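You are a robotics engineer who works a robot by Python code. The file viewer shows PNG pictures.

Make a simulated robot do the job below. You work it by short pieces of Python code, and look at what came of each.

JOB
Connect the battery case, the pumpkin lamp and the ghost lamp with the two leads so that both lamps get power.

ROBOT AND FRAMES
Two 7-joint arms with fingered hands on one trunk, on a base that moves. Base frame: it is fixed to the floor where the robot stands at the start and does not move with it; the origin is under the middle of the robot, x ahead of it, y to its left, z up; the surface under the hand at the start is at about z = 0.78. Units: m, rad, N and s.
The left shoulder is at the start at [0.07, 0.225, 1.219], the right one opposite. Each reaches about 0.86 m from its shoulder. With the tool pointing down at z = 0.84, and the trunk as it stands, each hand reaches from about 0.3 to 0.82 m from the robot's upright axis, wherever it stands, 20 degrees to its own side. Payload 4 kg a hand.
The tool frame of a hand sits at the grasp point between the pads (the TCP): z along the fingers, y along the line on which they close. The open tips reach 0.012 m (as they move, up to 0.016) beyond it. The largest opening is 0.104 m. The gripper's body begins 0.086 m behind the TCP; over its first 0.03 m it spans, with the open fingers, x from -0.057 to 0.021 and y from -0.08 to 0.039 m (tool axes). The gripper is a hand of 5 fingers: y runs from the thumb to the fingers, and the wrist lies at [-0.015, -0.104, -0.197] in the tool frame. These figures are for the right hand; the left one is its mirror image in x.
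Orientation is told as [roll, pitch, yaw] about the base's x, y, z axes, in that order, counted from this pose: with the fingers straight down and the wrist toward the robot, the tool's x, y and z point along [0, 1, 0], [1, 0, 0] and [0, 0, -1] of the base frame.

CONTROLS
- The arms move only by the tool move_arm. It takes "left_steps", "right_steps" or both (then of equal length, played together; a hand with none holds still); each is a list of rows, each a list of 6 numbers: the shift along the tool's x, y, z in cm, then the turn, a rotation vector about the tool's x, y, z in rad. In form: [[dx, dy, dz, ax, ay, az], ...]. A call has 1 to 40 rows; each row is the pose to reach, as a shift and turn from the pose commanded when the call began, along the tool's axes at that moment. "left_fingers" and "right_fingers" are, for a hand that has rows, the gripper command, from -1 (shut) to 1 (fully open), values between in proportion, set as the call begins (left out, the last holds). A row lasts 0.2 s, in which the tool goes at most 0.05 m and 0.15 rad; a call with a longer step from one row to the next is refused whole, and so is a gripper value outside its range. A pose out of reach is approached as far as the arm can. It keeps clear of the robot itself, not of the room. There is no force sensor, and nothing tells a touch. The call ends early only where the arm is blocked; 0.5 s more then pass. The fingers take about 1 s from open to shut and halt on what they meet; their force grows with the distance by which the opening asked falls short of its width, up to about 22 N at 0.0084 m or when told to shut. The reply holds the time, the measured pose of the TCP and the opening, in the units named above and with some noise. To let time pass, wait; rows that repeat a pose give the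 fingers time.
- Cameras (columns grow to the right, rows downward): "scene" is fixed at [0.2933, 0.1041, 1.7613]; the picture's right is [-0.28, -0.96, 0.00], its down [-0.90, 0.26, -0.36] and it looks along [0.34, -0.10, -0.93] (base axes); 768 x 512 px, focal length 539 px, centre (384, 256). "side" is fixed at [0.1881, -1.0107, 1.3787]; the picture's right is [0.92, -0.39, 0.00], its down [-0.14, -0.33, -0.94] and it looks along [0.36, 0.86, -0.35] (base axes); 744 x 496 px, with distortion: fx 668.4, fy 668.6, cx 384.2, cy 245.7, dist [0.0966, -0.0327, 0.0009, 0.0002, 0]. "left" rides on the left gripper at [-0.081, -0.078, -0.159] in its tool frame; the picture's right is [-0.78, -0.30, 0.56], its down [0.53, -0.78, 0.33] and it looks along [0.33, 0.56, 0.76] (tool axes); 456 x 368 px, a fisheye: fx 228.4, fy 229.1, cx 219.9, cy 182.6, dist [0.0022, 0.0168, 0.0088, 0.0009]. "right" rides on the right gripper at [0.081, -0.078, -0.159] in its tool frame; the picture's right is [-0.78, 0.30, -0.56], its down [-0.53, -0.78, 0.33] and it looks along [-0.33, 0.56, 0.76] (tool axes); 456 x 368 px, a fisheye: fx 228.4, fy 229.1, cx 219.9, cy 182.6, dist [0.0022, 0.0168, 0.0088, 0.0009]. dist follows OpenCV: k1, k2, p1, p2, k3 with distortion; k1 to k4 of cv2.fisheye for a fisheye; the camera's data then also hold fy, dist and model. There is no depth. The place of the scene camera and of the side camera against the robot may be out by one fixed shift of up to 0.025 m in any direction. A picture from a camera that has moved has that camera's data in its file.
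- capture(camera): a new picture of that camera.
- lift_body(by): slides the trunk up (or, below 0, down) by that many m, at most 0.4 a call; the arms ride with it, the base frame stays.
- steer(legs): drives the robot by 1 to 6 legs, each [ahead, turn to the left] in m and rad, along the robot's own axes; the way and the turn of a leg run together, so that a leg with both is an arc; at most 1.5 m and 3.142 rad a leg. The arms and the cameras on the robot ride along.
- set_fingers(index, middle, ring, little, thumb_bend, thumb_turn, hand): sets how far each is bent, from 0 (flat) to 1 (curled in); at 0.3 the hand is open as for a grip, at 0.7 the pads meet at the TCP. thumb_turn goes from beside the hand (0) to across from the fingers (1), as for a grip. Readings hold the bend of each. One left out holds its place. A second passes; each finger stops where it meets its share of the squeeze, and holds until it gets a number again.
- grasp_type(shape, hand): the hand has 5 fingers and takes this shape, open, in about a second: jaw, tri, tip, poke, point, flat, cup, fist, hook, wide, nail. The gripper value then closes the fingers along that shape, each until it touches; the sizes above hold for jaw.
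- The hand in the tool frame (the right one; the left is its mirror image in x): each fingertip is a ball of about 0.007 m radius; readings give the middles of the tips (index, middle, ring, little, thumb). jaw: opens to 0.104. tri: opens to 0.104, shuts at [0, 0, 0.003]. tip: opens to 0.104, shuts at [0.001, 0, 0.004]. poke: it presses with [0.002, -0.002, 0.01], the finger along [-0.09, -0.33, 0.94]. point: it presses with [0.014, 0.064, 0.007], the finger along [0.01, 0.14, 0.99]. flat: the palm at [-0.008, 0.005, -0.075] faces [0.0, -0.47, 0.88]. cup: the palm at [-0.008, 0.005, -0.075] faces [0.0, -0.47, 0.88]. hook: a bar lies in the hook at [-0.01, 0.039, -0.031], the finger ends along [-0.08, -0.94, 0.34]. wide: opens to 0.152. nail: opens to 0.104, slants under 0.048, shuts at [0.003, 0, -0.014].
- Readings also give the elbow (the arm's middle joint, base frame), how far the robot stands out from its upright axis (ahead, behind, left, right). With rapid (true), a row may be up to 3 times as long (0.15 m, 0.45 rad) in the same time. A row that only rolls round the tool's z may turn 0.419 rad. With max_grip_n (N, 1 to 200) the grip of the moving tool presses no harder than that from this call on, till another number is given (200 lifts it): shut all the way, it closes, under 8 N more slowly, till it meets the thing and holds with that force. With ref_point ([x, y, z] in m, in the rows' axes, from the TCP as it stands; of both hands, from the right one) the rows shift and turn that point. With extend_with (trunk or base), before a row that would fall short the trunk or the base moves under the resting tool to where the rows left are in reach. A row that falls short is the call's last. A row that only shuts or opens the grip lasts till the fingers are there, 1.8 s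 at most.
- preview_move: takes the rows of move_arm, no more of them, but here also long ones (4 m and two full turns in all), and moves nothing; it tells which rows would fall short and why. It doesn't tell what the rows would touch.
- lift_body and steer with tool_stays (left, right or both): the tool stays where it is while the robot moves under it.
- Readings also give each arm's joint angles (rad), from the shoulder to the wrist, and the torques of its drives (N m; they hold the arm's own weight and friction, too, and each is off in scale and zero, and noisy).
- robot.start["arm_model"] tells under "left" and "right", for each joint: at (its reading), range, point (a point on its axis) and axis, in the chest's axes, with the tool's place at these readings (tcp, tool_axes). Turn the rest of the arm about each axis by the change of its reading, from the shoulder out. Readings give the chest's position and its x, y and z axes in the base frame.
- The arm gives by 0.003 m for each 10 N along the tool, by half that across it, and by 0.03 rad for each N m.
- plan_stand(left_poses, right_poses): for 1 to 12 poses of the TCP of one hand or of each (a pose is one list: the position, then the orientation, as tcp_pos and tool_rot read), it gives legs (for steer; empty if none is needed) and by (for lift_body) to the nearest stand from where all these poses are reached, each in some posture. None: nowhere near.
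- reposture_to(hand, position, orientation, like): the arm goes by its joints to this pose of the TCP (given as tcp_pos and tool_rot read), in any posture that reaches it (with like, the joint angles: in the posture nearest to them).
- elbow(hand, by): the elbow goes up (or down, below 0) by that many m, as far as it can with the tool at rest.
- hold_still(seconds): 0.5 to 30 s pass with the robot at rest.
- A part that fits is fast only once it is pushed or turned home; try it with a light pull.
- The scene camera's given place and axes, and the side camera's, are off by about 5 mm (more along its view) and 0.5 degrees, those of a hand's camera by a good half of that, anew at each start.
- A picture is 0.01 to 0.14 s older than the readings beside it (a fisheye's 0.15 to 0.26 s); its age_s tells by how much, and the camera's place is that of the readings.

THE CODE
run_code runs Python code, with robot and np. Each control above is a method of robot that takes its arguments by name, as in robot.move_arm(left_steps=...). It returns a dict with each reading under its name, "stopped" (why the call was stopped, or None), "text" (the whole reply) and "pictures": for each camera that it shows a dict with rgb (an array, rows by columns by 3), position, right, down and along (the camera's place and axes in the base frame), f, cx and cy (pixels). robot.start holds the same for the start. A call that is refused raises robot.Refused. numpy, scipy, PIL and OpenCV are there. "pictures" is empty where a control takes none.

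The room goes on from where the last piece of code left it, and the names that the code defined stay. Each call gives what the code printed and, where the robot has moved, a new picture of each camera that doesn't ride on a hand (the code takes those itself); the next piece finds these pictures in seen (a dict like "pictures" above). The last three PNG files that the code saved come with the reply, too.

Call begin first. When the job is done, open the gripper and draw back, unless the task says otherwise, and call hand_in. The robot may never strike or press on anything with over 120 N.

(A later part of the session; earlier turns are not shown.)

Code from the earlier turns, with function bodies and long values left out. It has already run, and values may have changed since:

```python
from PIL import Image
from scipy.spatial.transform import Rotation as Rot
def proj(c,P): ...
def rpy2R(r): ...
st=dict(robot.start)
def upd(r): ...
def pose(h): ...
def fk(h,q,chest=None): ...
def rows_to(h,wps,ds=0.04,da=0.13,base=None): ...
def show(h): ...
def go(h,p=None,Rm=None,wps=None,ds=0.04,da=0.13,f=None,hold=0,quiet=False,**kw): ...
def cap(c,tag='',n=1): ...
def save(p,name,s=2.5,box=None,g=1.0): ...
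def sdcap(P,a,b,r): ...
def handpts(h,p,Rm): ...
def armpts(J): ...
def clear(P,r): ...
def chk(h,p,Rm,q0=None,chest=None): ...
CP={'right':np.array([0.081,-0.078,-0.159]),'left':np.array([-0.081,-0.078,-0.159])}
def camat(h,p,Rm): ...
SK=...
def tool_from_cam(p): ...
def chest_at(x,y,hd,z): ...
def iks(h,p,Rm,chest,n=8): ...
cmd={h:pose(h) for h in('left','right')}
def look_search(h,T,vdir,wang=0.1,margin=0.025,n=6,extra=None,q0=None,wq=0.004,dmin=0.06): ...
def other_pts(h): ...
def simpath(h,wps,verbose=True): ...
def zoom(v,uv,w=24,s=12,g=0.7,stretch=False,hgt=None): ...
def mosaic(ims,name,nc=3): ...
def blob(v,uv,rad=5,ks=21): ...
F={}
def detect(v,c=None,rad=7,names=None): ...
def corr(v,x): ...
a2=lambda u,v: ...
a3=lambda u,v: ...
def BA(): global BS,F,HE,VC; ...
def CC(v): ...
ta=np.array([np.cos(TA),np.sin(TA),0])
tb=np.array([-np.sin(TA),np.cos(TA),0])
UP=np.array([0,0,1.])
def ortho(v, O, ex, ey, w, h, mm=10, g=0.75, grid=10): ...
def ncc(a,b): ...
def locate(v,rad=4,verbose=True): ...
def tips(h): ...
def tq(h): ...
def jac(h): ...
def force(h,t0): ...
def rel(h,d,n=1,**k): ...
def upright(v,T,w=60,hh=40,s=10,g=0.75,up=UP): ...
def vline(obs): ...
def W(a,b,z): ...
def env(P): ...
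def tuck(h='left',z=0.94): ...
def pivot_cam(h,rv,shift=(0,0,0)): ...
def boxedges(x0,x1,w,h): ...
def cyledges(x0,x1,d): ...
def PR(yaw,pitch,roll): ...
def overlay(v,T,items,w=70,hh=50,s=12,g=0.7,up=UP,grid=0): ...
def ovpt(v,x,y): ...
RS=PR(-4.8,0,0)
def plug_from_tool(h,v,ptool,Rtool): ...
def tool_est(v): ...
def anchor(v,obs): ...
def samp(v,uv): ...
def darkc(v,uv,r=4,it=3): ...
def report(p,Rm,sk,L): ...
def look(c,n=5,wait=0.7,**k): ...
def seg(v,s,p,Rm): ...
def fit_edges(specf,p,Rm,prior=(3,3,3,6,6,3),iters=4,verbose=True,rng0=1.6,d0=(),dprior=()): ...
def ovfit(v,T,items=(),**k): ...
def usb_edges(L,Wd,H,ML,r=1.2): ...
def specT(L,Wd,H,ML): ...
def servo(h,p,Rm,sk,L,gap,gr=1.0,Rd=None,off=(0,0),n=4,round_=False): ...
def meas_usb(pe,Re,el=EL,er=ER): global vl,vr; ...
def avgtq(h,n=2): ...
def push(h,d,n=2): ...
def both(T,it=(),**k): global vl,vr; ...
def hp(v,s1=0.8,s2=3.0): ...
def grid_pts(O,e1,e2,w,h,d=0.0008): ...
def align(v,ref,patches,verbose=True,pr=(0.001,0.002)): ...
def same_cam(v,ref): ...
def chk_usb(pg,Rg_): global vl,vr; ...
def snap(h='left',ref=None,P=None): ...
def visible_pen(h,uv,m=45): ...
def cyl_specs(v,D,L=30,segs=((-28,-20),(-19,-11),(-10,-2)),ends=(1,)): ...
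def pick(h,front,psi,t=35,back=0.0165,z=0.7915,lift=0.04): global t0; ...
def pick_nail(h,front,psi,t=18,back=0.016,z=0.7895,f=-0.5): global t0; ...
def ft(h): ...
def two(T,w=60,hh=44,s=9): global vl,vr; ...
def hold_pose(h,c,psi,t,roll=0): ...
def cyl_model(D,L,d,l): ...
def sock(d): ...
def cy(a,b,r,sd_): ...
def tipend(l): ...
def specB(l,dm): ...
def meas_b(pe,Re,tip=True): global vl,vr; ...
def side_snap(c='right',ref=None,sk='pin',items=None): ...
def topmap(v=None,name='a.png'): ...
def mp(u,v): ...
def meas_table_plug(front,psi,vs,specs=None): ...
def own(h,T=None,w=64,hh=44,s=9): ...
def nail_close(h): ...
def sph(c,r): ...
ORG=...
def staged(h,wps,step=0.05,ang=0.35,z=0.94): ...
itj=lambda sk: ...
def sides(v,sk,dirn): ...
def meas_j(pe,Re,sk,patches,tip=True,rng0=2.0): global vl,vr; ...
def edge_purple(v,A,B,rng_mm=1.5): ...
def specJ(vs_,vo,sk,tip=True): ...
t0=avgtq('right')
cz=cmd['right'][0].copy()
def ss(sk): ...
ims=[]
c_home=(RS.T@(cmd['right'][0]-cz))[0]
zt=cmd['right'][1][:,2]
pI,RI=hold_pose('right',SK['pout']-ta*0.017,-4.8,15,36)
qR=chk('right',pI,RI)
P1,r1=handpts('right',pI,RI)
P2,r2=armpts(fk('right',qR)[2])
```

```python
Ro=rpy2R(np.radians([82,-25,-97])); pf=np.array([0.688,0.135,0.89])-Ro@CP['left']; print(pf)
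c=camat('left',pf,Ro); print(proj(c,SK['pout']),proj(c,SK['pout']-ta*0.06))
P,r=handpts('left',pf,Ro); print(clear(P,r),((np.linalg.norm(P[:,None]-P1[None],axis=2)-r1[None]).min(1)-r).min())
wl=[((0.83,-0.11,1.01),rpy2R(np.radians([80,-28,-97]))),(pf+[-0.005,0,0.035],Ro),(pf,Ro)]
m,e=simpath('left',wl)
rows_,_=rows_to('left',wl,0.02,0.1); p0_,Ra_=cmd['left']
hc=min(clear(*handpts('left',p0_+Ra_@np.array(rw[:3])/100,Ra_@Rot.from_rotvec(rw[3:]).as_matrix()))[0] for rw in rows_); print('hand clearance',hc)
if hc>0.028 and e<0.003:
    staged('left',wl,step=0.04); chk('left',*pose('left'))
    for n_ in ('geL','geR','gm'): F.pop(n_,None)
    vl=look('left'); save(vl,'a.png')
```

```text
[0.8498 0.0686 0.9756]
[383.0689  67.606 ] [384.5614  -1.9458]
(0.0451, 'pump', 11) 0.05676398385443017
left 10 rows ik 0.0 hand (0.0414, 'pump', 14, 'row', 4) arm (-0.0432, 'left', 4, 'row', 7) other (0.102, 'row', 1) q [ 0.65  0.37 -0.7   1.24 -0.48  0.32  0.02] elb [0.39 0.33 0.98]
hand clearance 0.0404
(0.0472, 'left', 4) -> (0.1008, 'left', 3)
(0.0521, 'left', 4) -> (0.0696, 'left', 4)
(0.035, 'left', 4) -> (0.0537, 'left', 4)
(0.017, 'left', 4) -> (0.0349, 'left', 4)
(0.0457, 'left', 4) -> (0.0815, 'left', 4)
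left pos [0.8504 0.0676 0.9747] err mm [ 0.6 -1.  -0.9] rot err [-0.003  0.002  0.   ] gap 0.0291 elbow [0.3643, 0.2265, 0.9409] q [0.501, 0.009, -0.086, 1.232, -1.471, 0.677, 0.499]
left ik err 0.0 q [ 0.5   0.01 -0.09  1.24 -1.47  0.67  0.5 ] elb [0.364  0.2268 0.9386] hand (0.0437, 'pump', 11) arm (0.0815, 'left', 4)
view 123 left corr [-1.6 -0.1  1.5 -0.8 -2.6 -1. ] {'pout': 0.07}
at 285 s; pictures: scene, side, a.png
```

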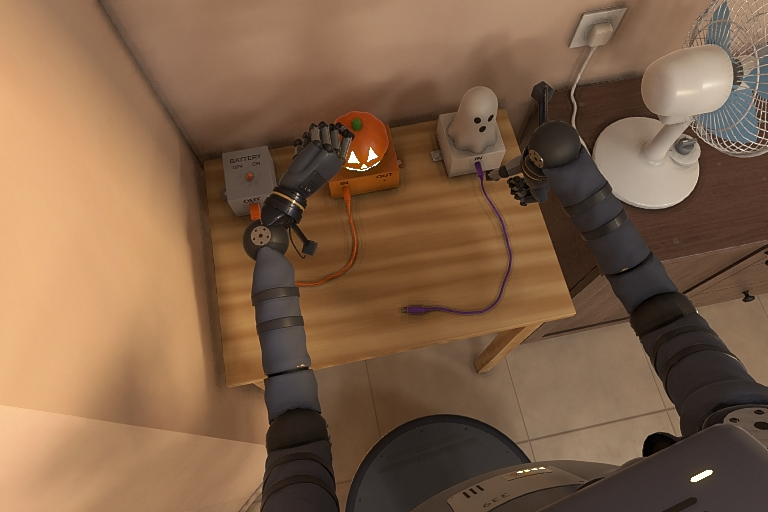

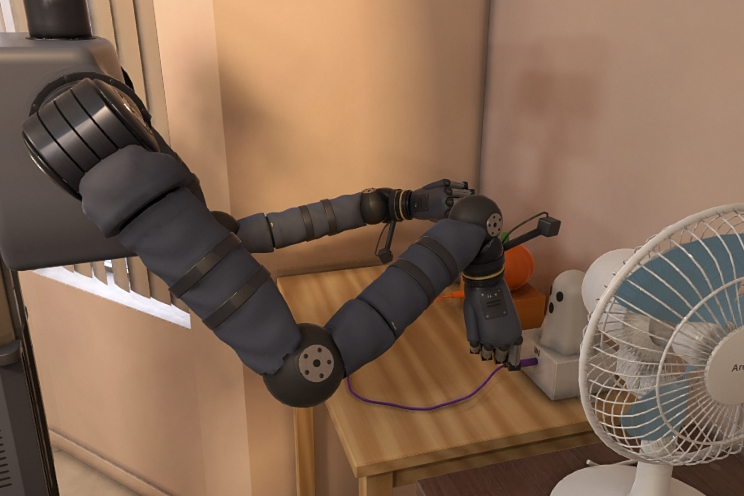

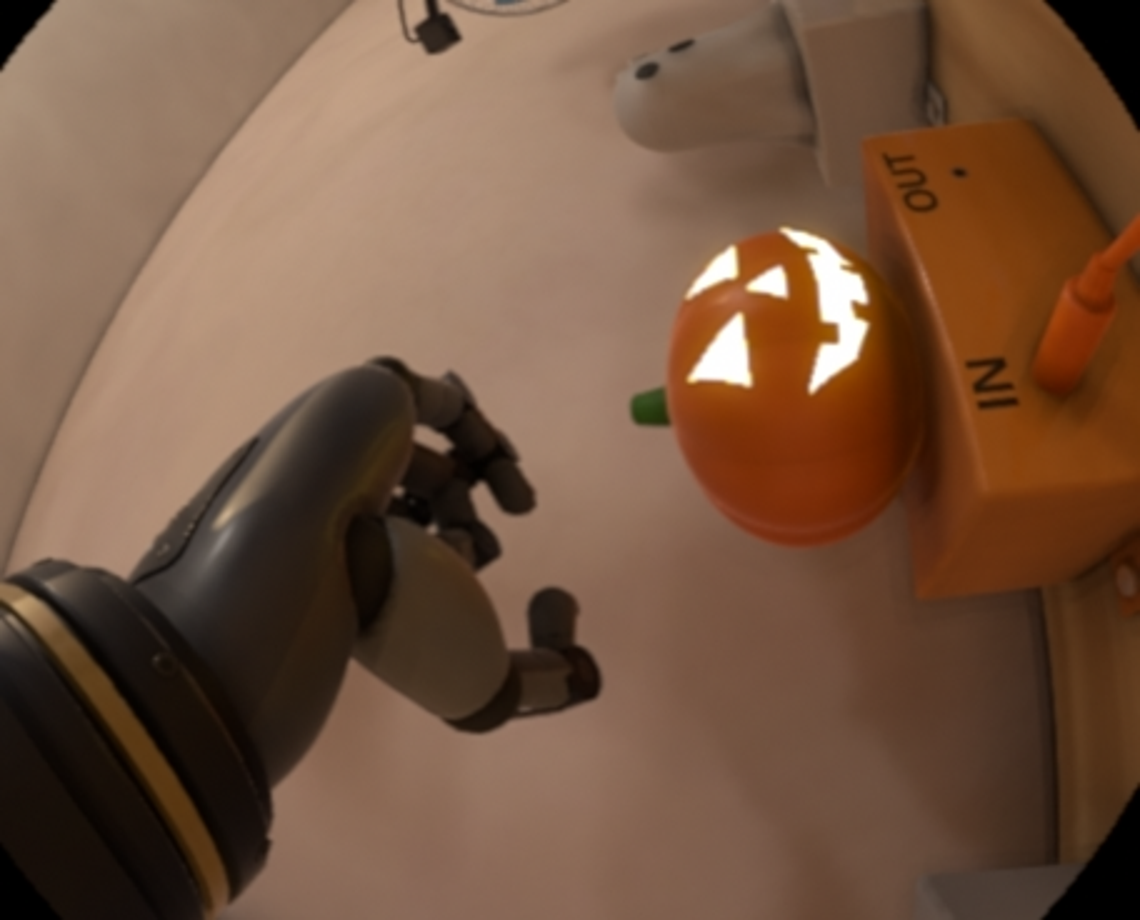

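```python
print(pose('right'), pose('left'))
```

```text
(array([ 0.7138, -0.23  ,  0.8683]), array([[ 0.9462, -0.0945,  0.3096],
       [-0.2564, -0.8025,  0.5388],
       [ 0.1976, -0.5891, -0.7835]])) (array([0.8514, 0.0664, 0.9747]), array([[ 0.1913, -0.1094,  0.9754],
       [ 0.4015, -0.8981, -0.1794],
       [ 0.8957,  0.4259, -0.1279]]))
at 285 s; pictures: none, as the robot has not moved
```

```python
v=topmap()
save(cap('scene',n=2),'c.png')
ph,Rh=hold_pose('right',(0.5435,-0.06,0.84),80,18)
print(ph)
simpath('right',[(cmd['right'][0]+[-0.02,0,0.03],cmd['right'][1]),(ph+[0,0,0.03],Rh),(ph,Rh)])
```

```text
[ 0.5456 -0.0594  0.8272]
right 18 rows ik 0.0 hand (0.0512, 'table', 11, 'row', 17) arm (0.1341, 'fan', 9, 'row', 0) other (0.161, 'row', 17) q [ 0.4   0.6  -1.06  2.16  0.06 -1.37  1.48] elb [ 0.31 -0.4   0.96]
at 286 s; pictures: scene, side, a.png, c.png
```

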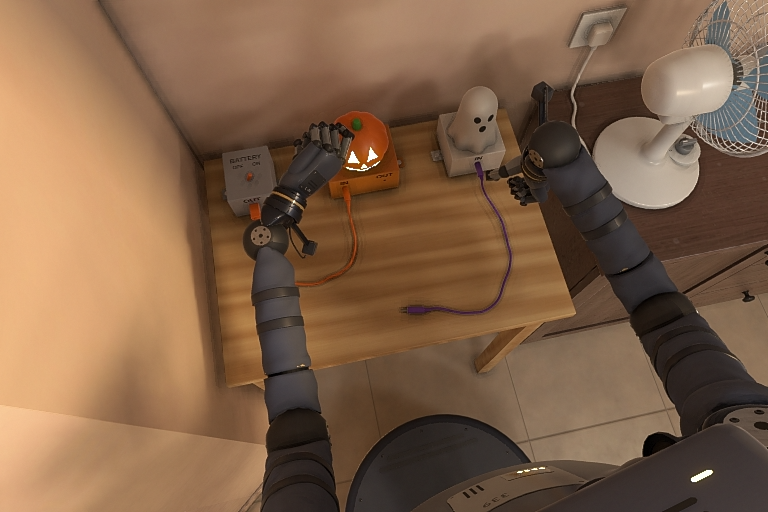

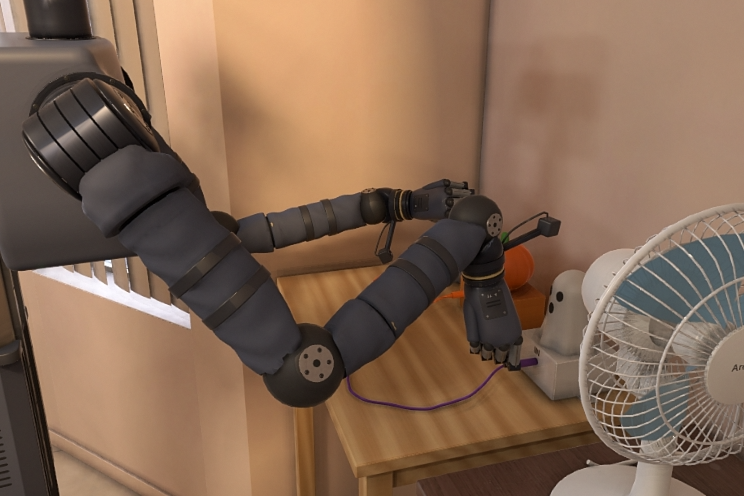

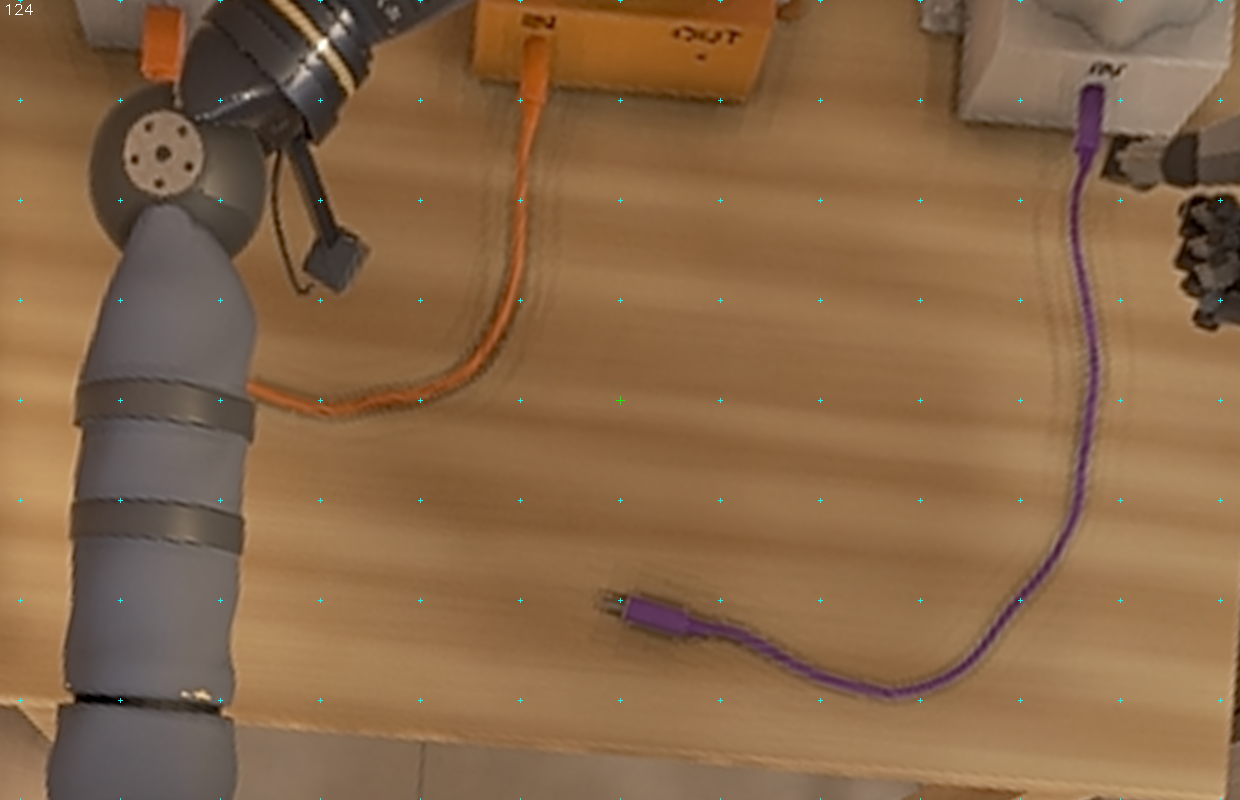

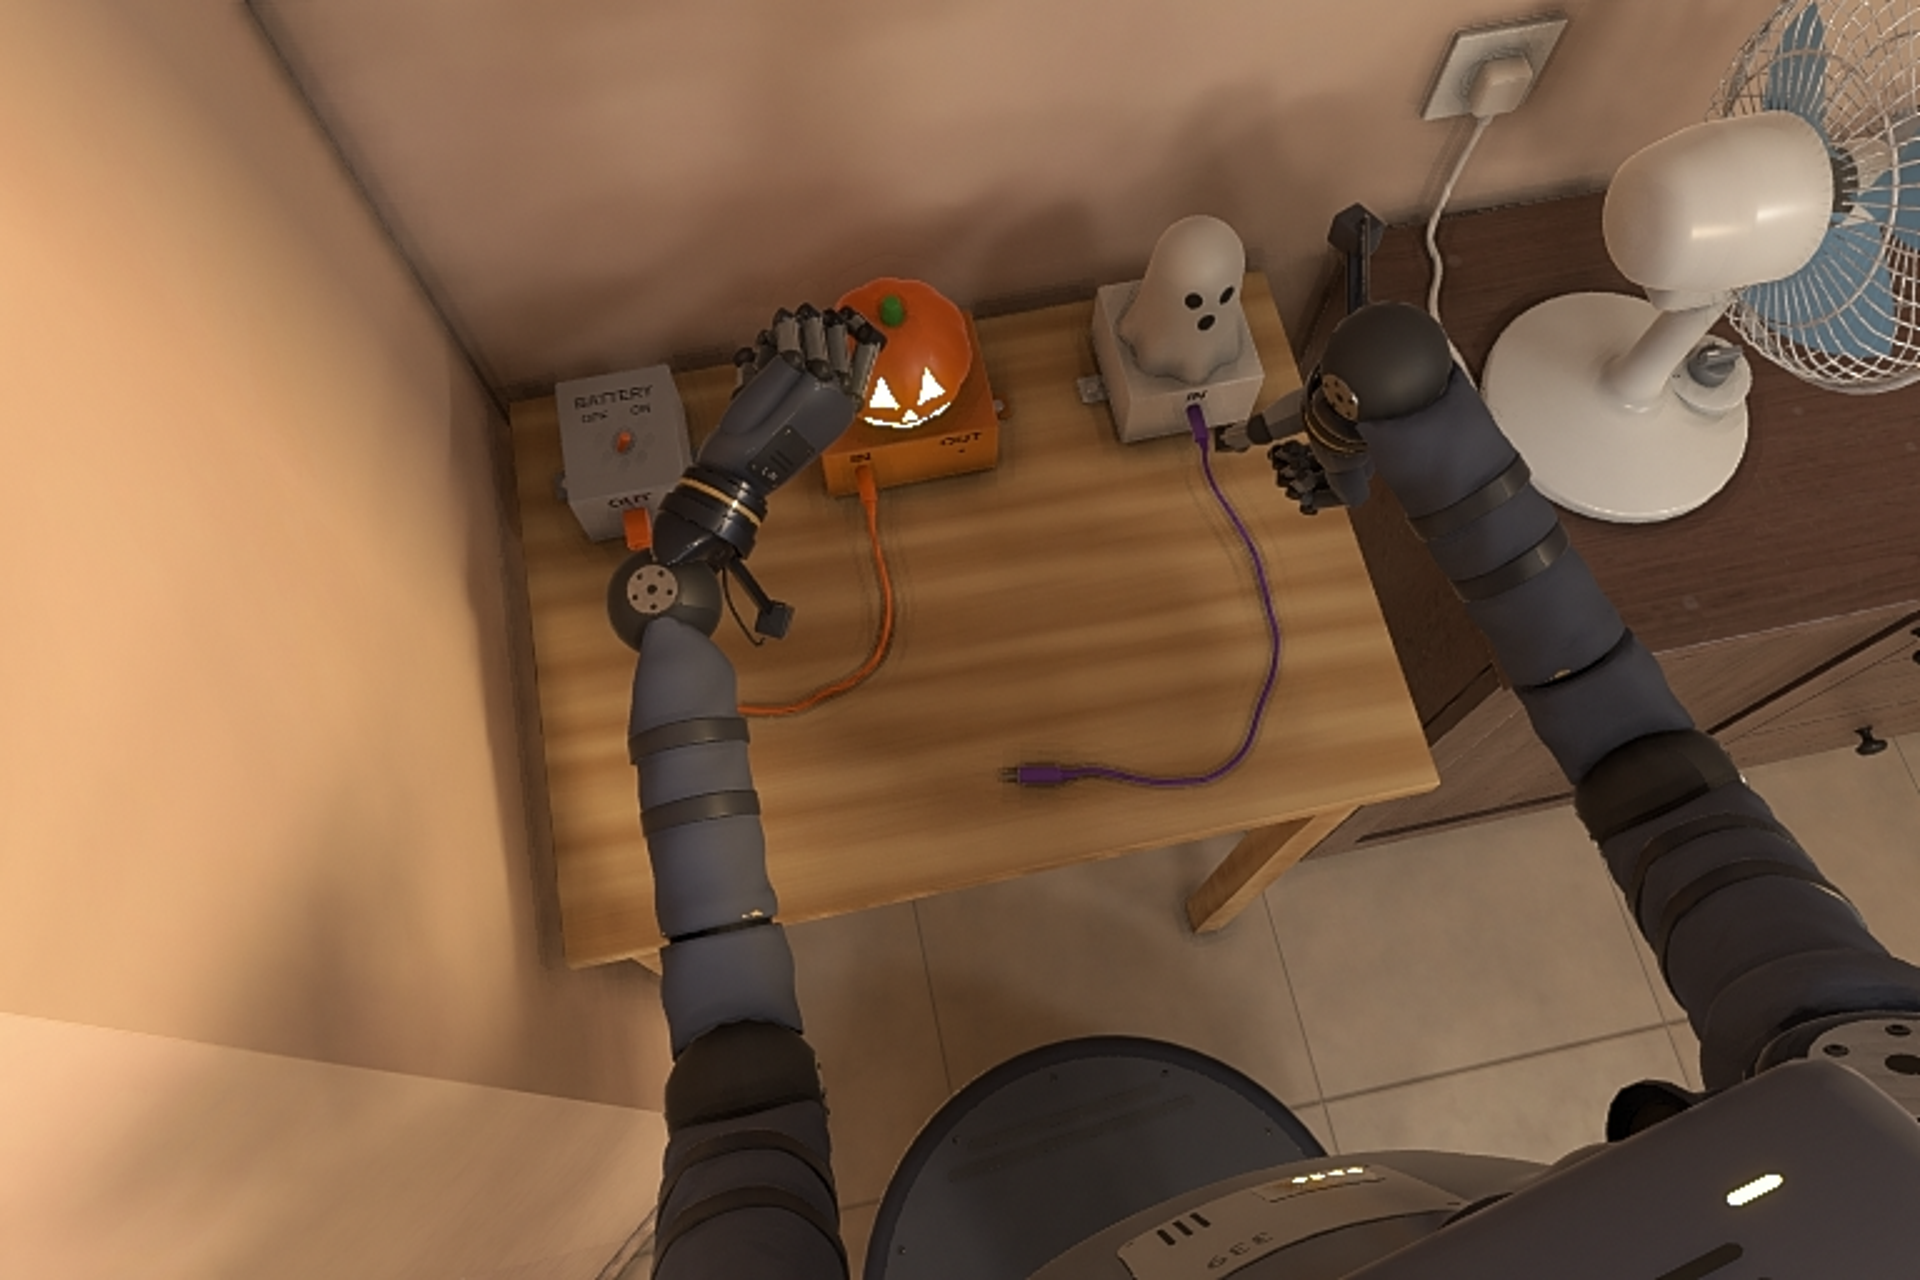

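```python
vlP=vl
go('right',wps=[(cmd['right'][0]+[-0.02,0,0.03],cmd['right'][1]),(ph+[0,0,0.03],Rh),(ph,Rh)],ds=0.025,da=0.1,f=-0.5)
vr=look('right'); save(vr,'a.png')
front,psi=meas_table_plug((0.546,-0.004,0.7884),79,[vr])
```

```text
right pos [ 0.5452 -0.0595  0.827 ] err mm [-0.4 -0.1 -0.2] rot err [ 0.001 -0.002 -0.003] gap 0.0258 elbow [0.3088, -0.3996, 0.9643] q [0.408, 0.609, -1.075, 2.161, 0.066, -1.368, 1.494]
view 126 right corr [ 0.1 -0.6 -0.4  1.7  0.2  0.1] {'pout': 0.04}
res px [ 0.01 -0.05 -0.03  0.04  0.04 -0.02 -0.  ] 
sd [0.26 0.27 0.4  0.01 0.5  0.84] dims []
[ 0.5457 -0.0032  0.7884] 73.96951280741666
at 291 s; pictures: scene, side, a.png, b.png
```

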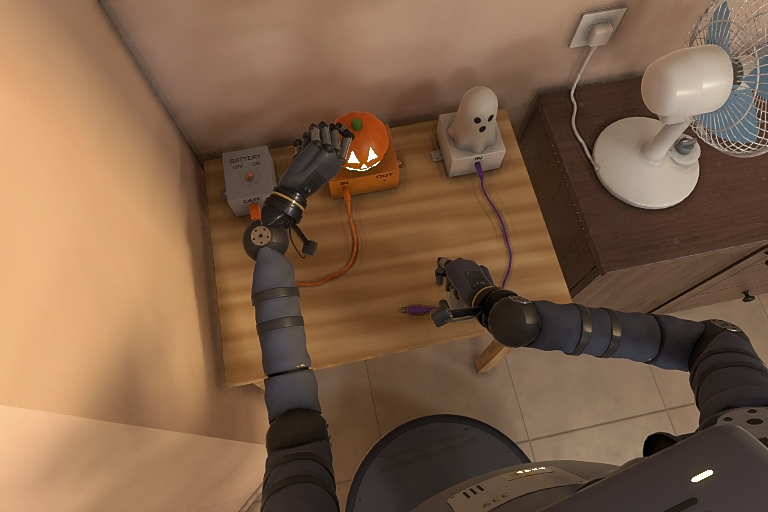

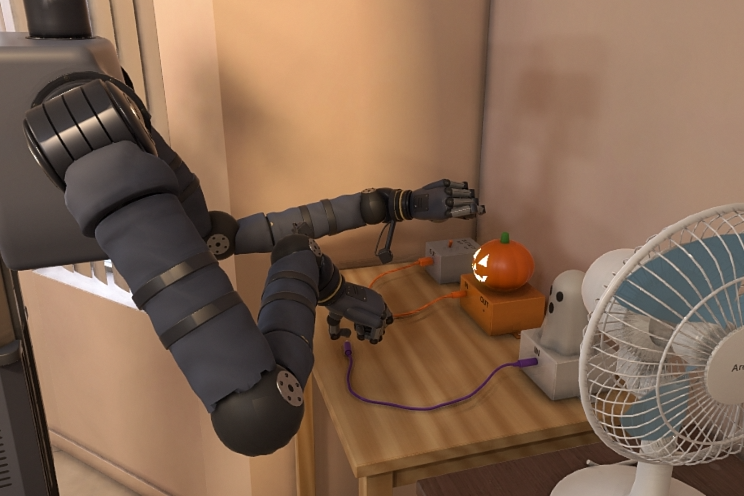

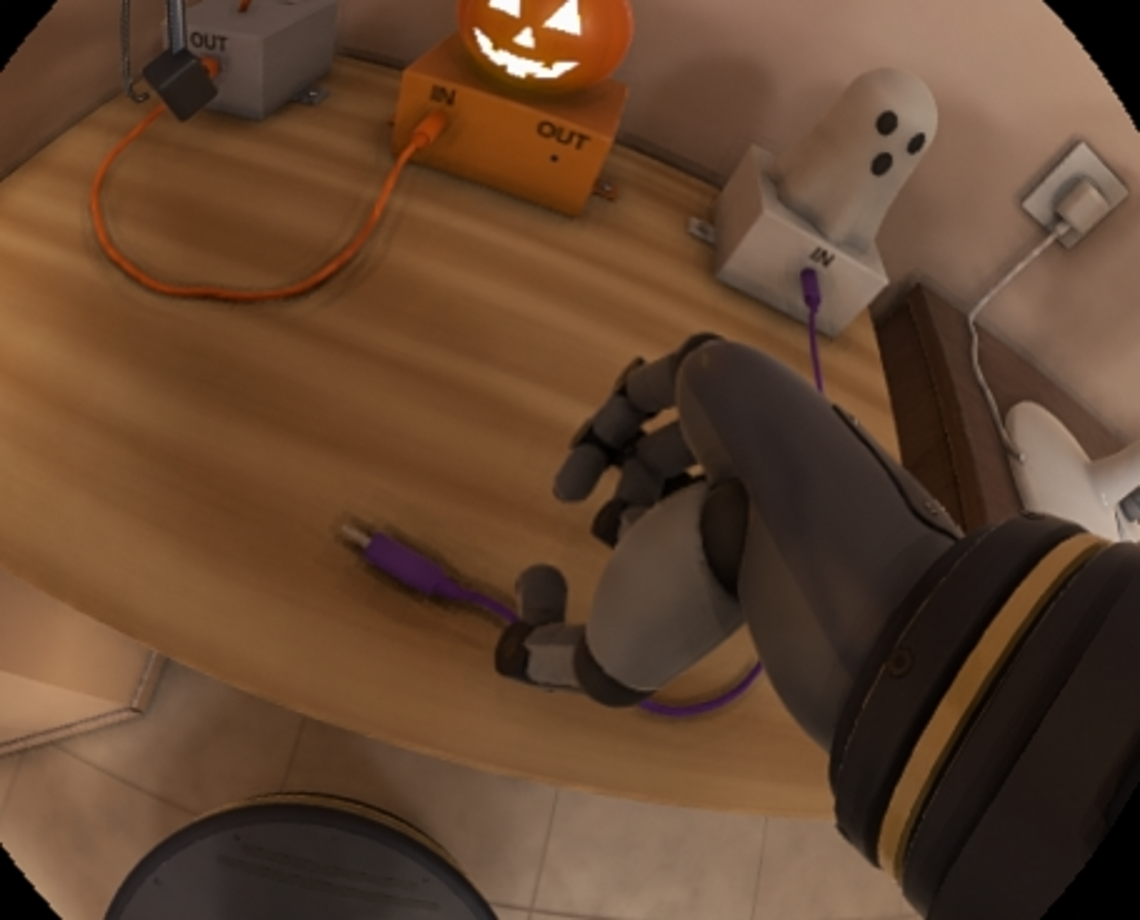

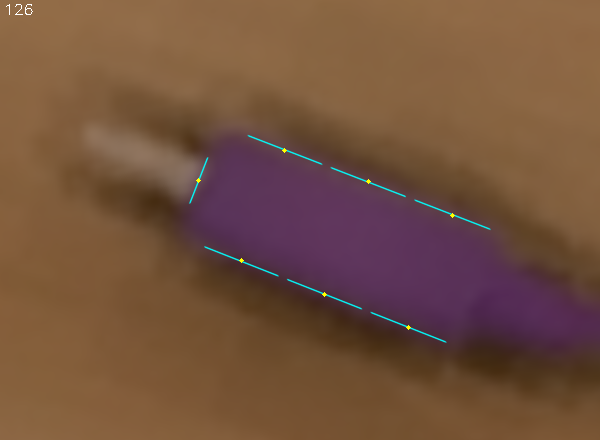

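```python
psi=74.5
pick_nail('right',front,psi,back=0.0175)
mosaic([own('right')],'a.png',1)
```

```text
right pos [ 0.5422 -0.0175  0.7733] err mm [ 0.6  0.4 -1.2] rot err [-0.001 -0.002 -0.001] gap 0.0258 elbow [0.2966, -0.3471, 0.9311] q [0.339, 0.433, -1.136, 1.976, -0.134, -1.367, 1.593]
[[ 0.5608 -0.0259  0.7874]
 [ 0.5218 -0.0147  0.7881]] [-0.4687 -0.3524  0.3629]
[[ 0.5589 -0.0268  0.789 ]
 [ 0.5199 -0.0156  0.7897]] [-0.7149 -0.3177  1.738 ]
[[ 0.5601 -0.0259  0.7863]
 [ 0.5205 -0.013   0.7876]] [1.3967 0.2638 1.5374]
[[ 0.5609 -0.0259  0.7862]
 [ 0.5226 -0.0133  0.7872]] [0.6632 0.7787 4.4908]
at 297 s; pictures: scene, side, a.png
```

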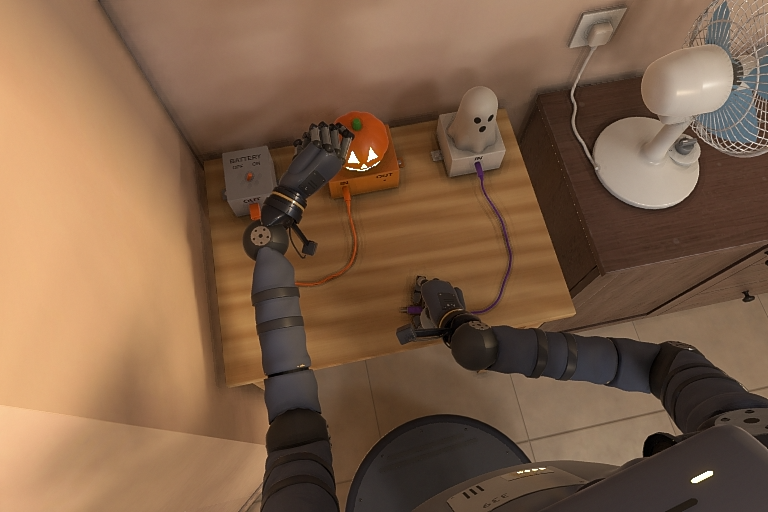

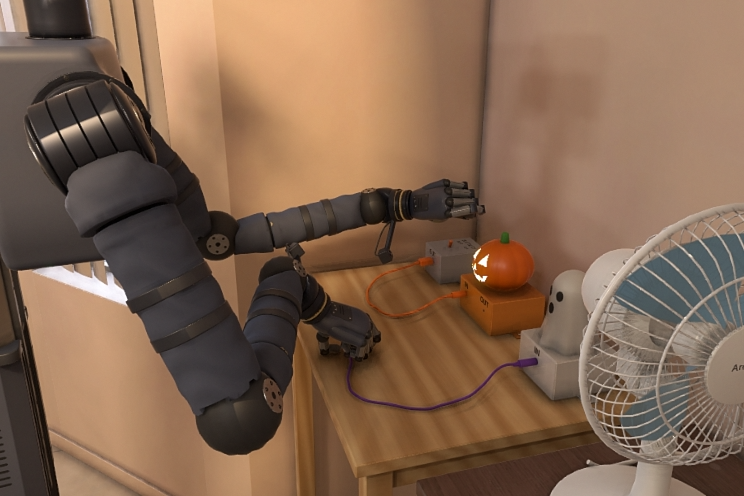

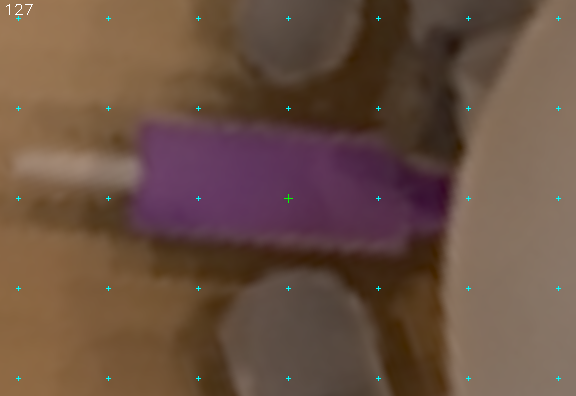

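```python
rel('right',(0,0,0.0005),hold=1,quiet=True); print(force('right',t0))
nail_close('right')
```

```text
[0.4242 0.4484 4.9265]
tips [0.0045, 0.0095, -0.0136] [0.0034, -0.0143, -0.0152] gap 0.0076 F [-1.  -0.5  2.1]
tips [0.0033, 0.009, -0.013] [0.0034, -0.0143, -0.0152] gap 0.0065 F [ 0.6  0.5 -1. ]
tips [0.0044, 0.0095, -0.0126] [0.0034, -0.0143, -0.0152] gap 0.0063 F [-0.2  0.  -0. ]
tips [0.0039, 0.0079, -0.0132] [0.0015, -0.0131, -0.0144] gap 0.0046 F [ 0.4  0.2 -0.6]
tips [0.0039, 0.0079, -0.0132] [0.0021, -0.0125, -0.0148] gap 0.0051 F [ 0.  -0.  -0.2]
at 305 s; pictures: scene, side, a.png
```

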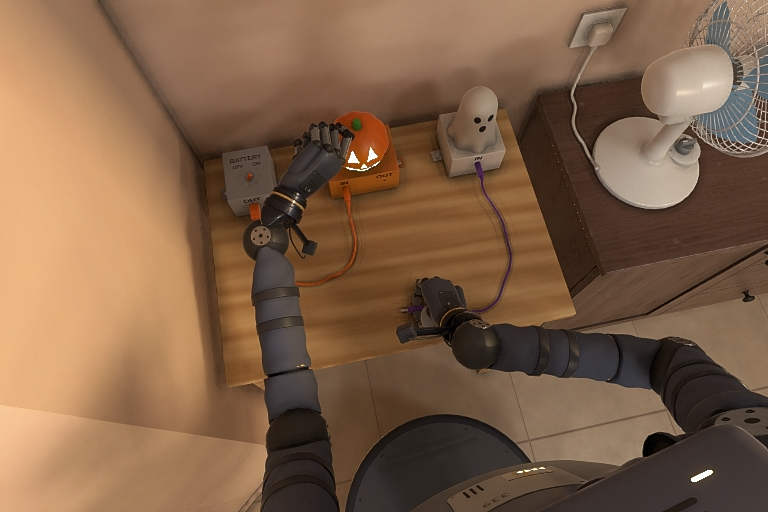

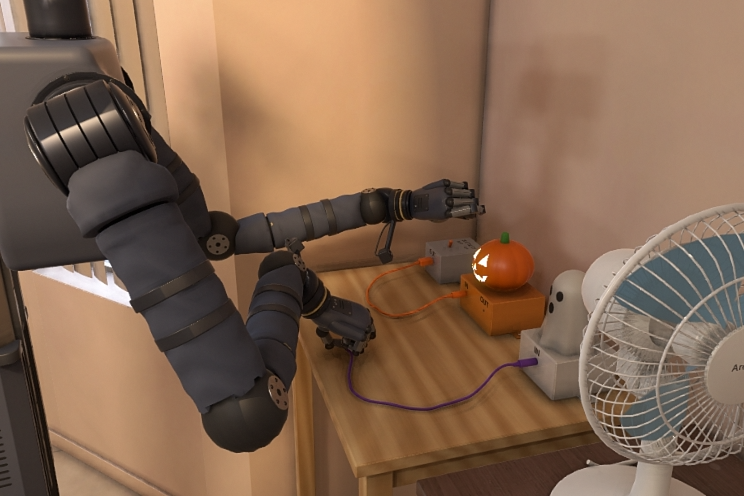

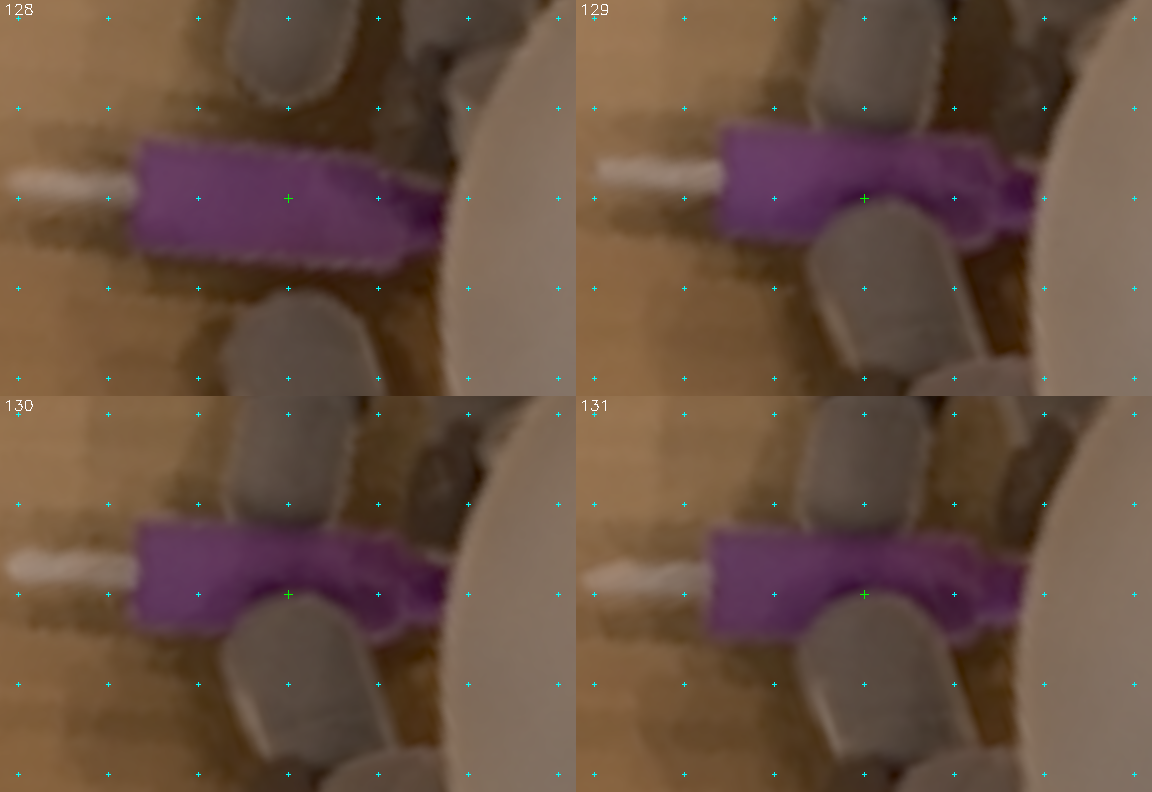

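```python
w=[(cmd['right'][0]+[0,0,0.015],cmd['right'][1]),
   hold_pose('right',(0.60,-0.005,0.825),52,18,6),
   hold_pose('right',(0.665,-0.01,0.825),25,18,20),
   hold_pose('right',(0.71,-0.026,0.823),3,18,33),
   hold_pose('right',SK['pout']-ta*(0.0315+0.03),-4.8,18,36)]
c,e=simpath('right',w)
if c>0.008 and e<0.002:
    go('right',wps=w,ds=0.015,da=0.09,hold=1)
    upd(robot.hold_still(seconds=0.7)); refO=cap('right',n=8); VC[refO['id']]=np.zeros(6); save(refO,'a.png')
    mosaic([own('right')],'b.png',1); ft('right')
```

```text
right 16 rows ik 0.0 hand (0.023, 'table', 11, 'row', 0) arm (0.1153, 'table', 4, 'row', 7) other (0.051, 'row', 10) q [ 0.62 -0.11 -0.46  1.21  0.02 -1.62  2.3 ] elb [ 0.39 -0.18  0.96]
right pos [ 0.7432 -0.024   0.8076] err mm [ 0.3  0.2 -2.3] rot err [ 0.     0.004 -0.   ] gap 0.0051 elbow [0.4053, -0.2078, 0.9698] q [0.675, -0.021, -0.611, 1.211, 0.176, -1.616, 2.409]
tips [0.0039, 0.0079, -0.0132] [0.0021, -0.0125, -0.0148] gap 0.0051 F [ 3.1 -0.2 -8.1]
at 311 s; pictures: scene, side, a.png, b.png
```

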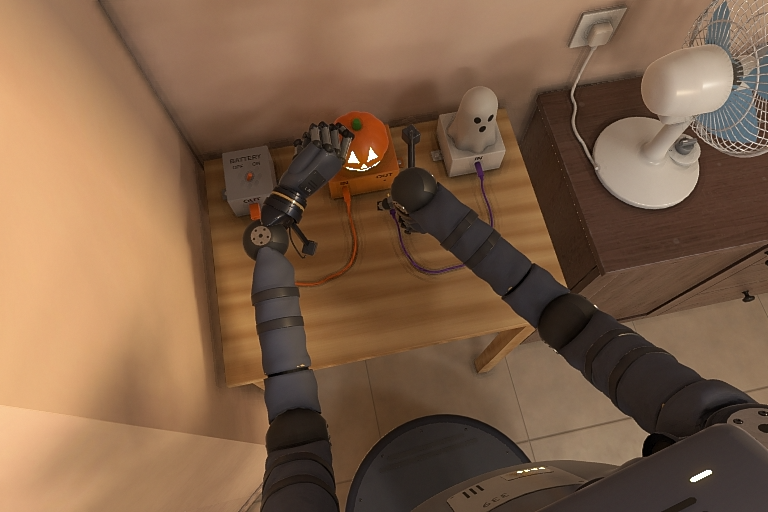

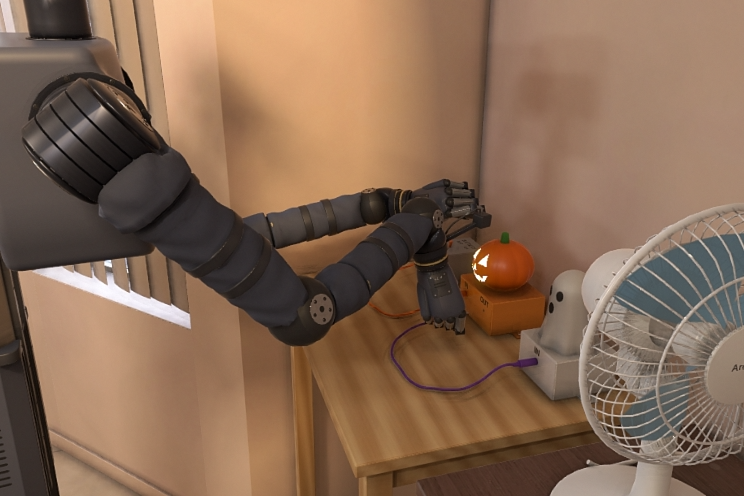

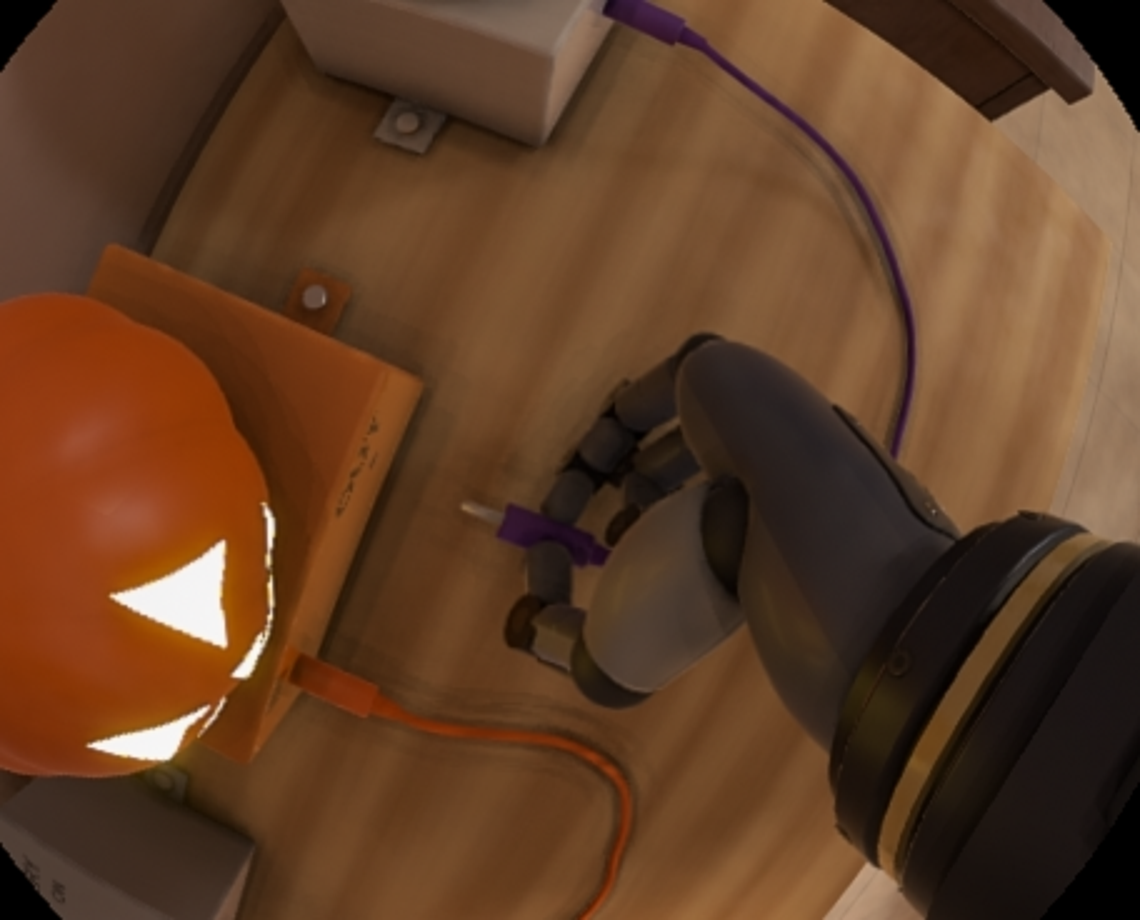

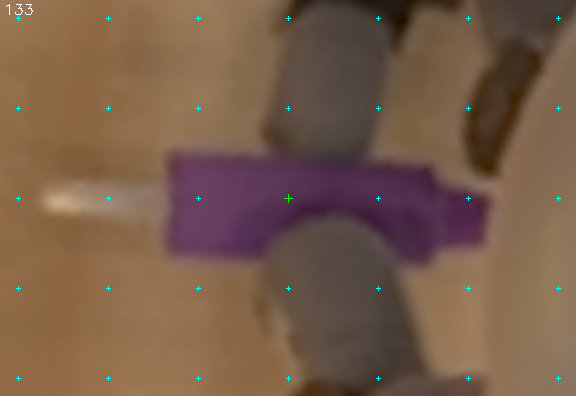

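```python
v1=refO
i1=upright(v1,SK['pout'],60,50,10,g=0.6,up=tb)
rel('right',-ta*0.028,n=3,hold=1)
upd(robot.hold_still(seconds=0.8)); v2=cap('right',n=10); VC[v2['id']]=np.zeros(6)
i2=upright(v2,SK['pout'],60,50,10,g=0.6,up=tb)
mosaic([i1,i2],'b.png',2); save(v2,'a.png')
u0=proj(CC(v2),SK['pout']); print(u0,darkc(v2,u0,2.5))
```

```text
right pos [ 0.7147 -0.022   0.81  ] err mm [-0.3 -0.1  0.1] rot err [-0.002  0.003  0.002] gap 0.0051 elbow [0.3895, -0.2144, 0.9541] q [0.611, 0.007, -0.642, 1.34, 0.173, -1.67, 2.45]
[118.9799 168.7062] [120.4017 169.1806]
at 313 s; pictures: scene, side, b.png, a.png
```

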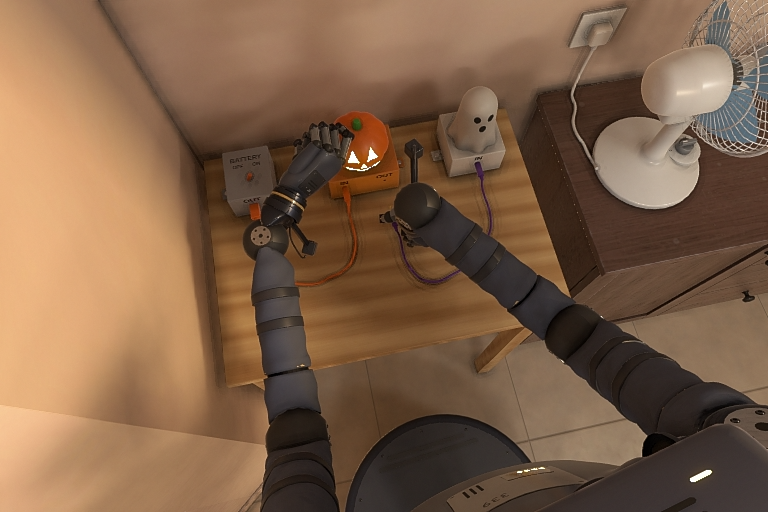

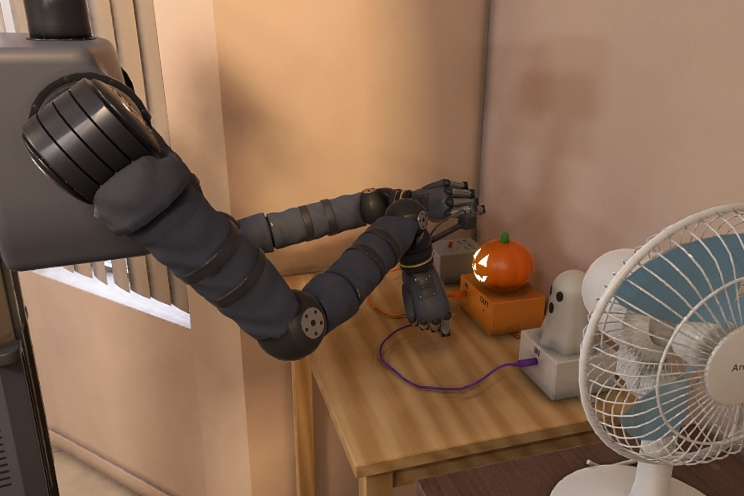

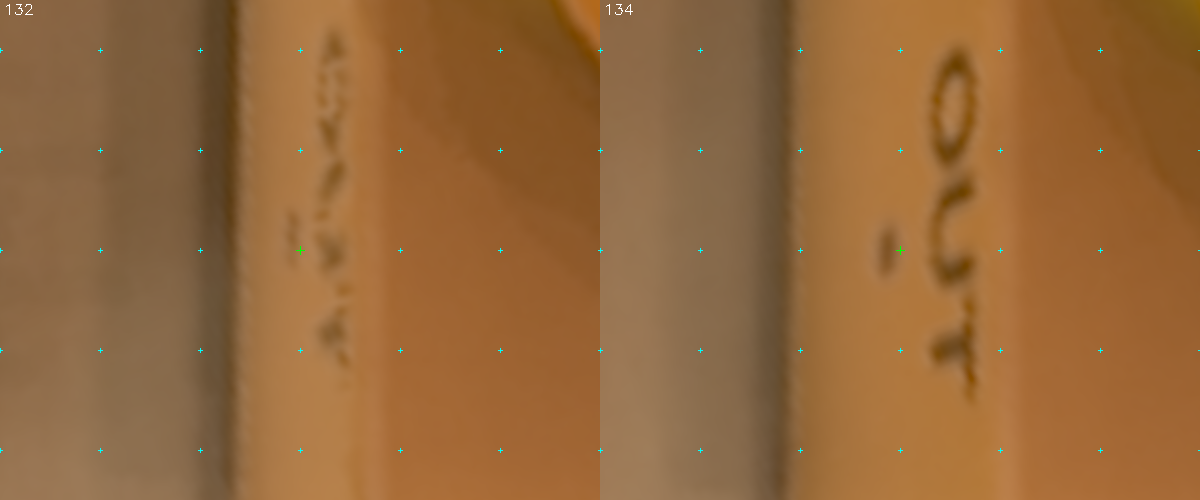

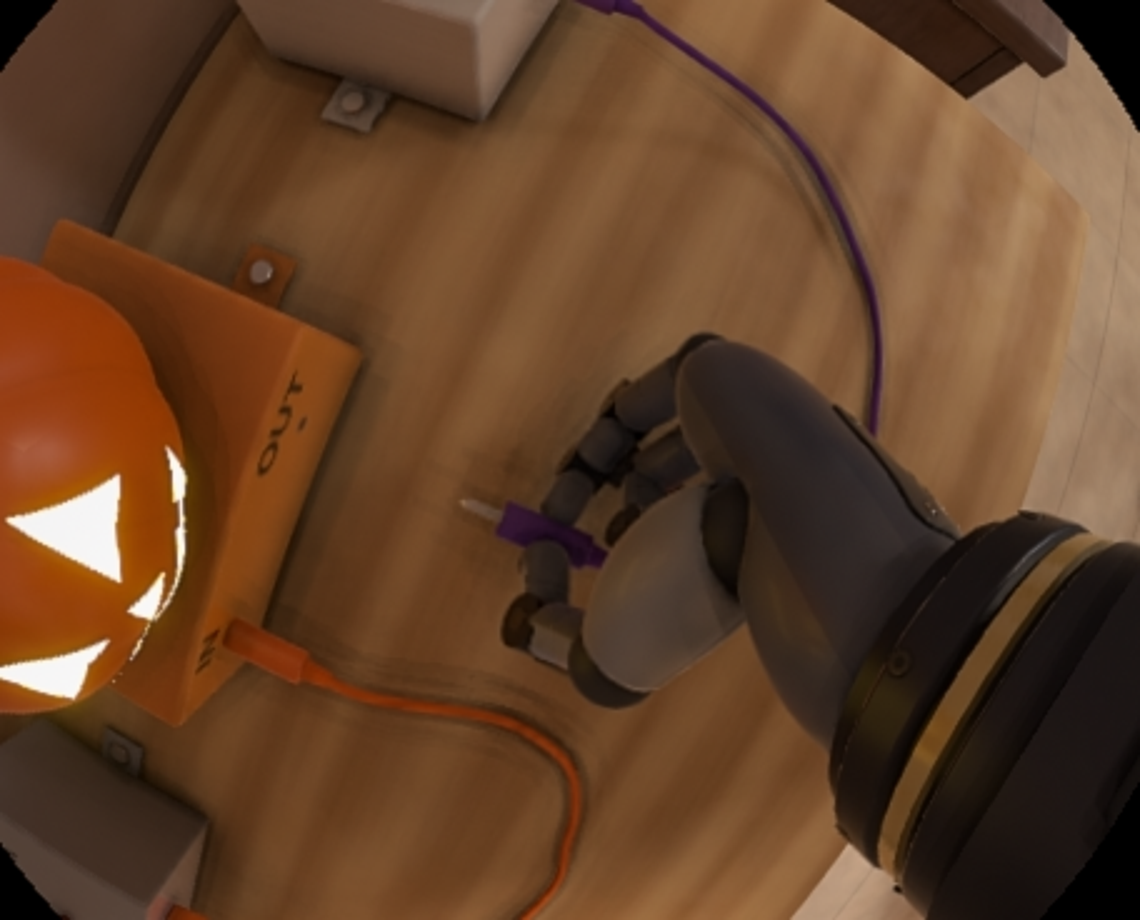

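```python
refO=v2; u=darkc(v2,darkc(v2,u0,2.5),3.5); print(u); anchor(refO,{'pout':u})
refS=vlP
patches=[grid_pts(W(0.856,-0.008,0.785),ta,tb,0.024,0.02),grid_pts(W(0.853,-0.093,0.785),ta,tb,0.026,0.022),grid_pts(SK['pin']-ta*0.02,ta,tb,0.03,0.02)]
ims=[Image.fromarray(ortho(v_,P.mean(0),ta,tb,44,44,7,grid=10)) for v_ in (refO,v1) for P in patches]
print(type(ims[0]))
try: mosaic(ims,'c.png',3)
except Exception as e: mosaic([np.array(i) for i in ims],'c.png',3)
align(v1,refO,patches); print(proj(CC(v1),SK['pout']),darkc(v1,proj(CC(v1),SK['pout']),3.5))
rel('right',ta*0.040,n=4,hold=1)
p,Rm=meas_j(SK['pout']-ta*0.034,RS,'pout',patches,rng0=3.0)
```

```text
[120.4105 169.1746]
anchor 134 [-0.9 -0.3 -0.4  0.3 -1.1  0.1]
<class 'PIL.Image.Image'>
  ncc 0.964  ncc 0.936  ncc 0.491  align 132 [-0.2 -1.2  0.7  0.5 -0.   0. ]
[148.599 183.715] [148.3177 184.1741]
right pos [ 0.7556 -0.0255  0.8079] err mm [ 0.8 -0.3 -2. ] rot err [-0.002  0.003  0.002] gap 0.0051 elbow [0.4149, -0.2031, 0.982] q [0.71, -0.031, -0.611, 1.145, 0.187, -1.588, 2.396]
  ncc 0.925  ncc 0.863  ncc 0.461  align 136 [-0.1  0.3  0.2 -0.2 -0.1 -0.1]
side drift [0.0513 0.0445]
anchor 135 [-1.6 -0.1  1.5 -0.7 -2.6 -1. ]
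res px [-0.02 -0.17 -0.21  0.19  0.05  0.14 -0.12 -0.03 -0.02  0.14  0.1   0.31  0.1  -0.04 -1.27] 
sd [0.17 0.09 0.17 0.01 0.52 0.39] dims []
tip vs socket (along,left,up) mm [-18.31   0.17   0.63] yaw,pitch-up,roll [ 0.4  0.6 -0. ]
at 315 s; pictures: scene, side, c.png, b.png
```

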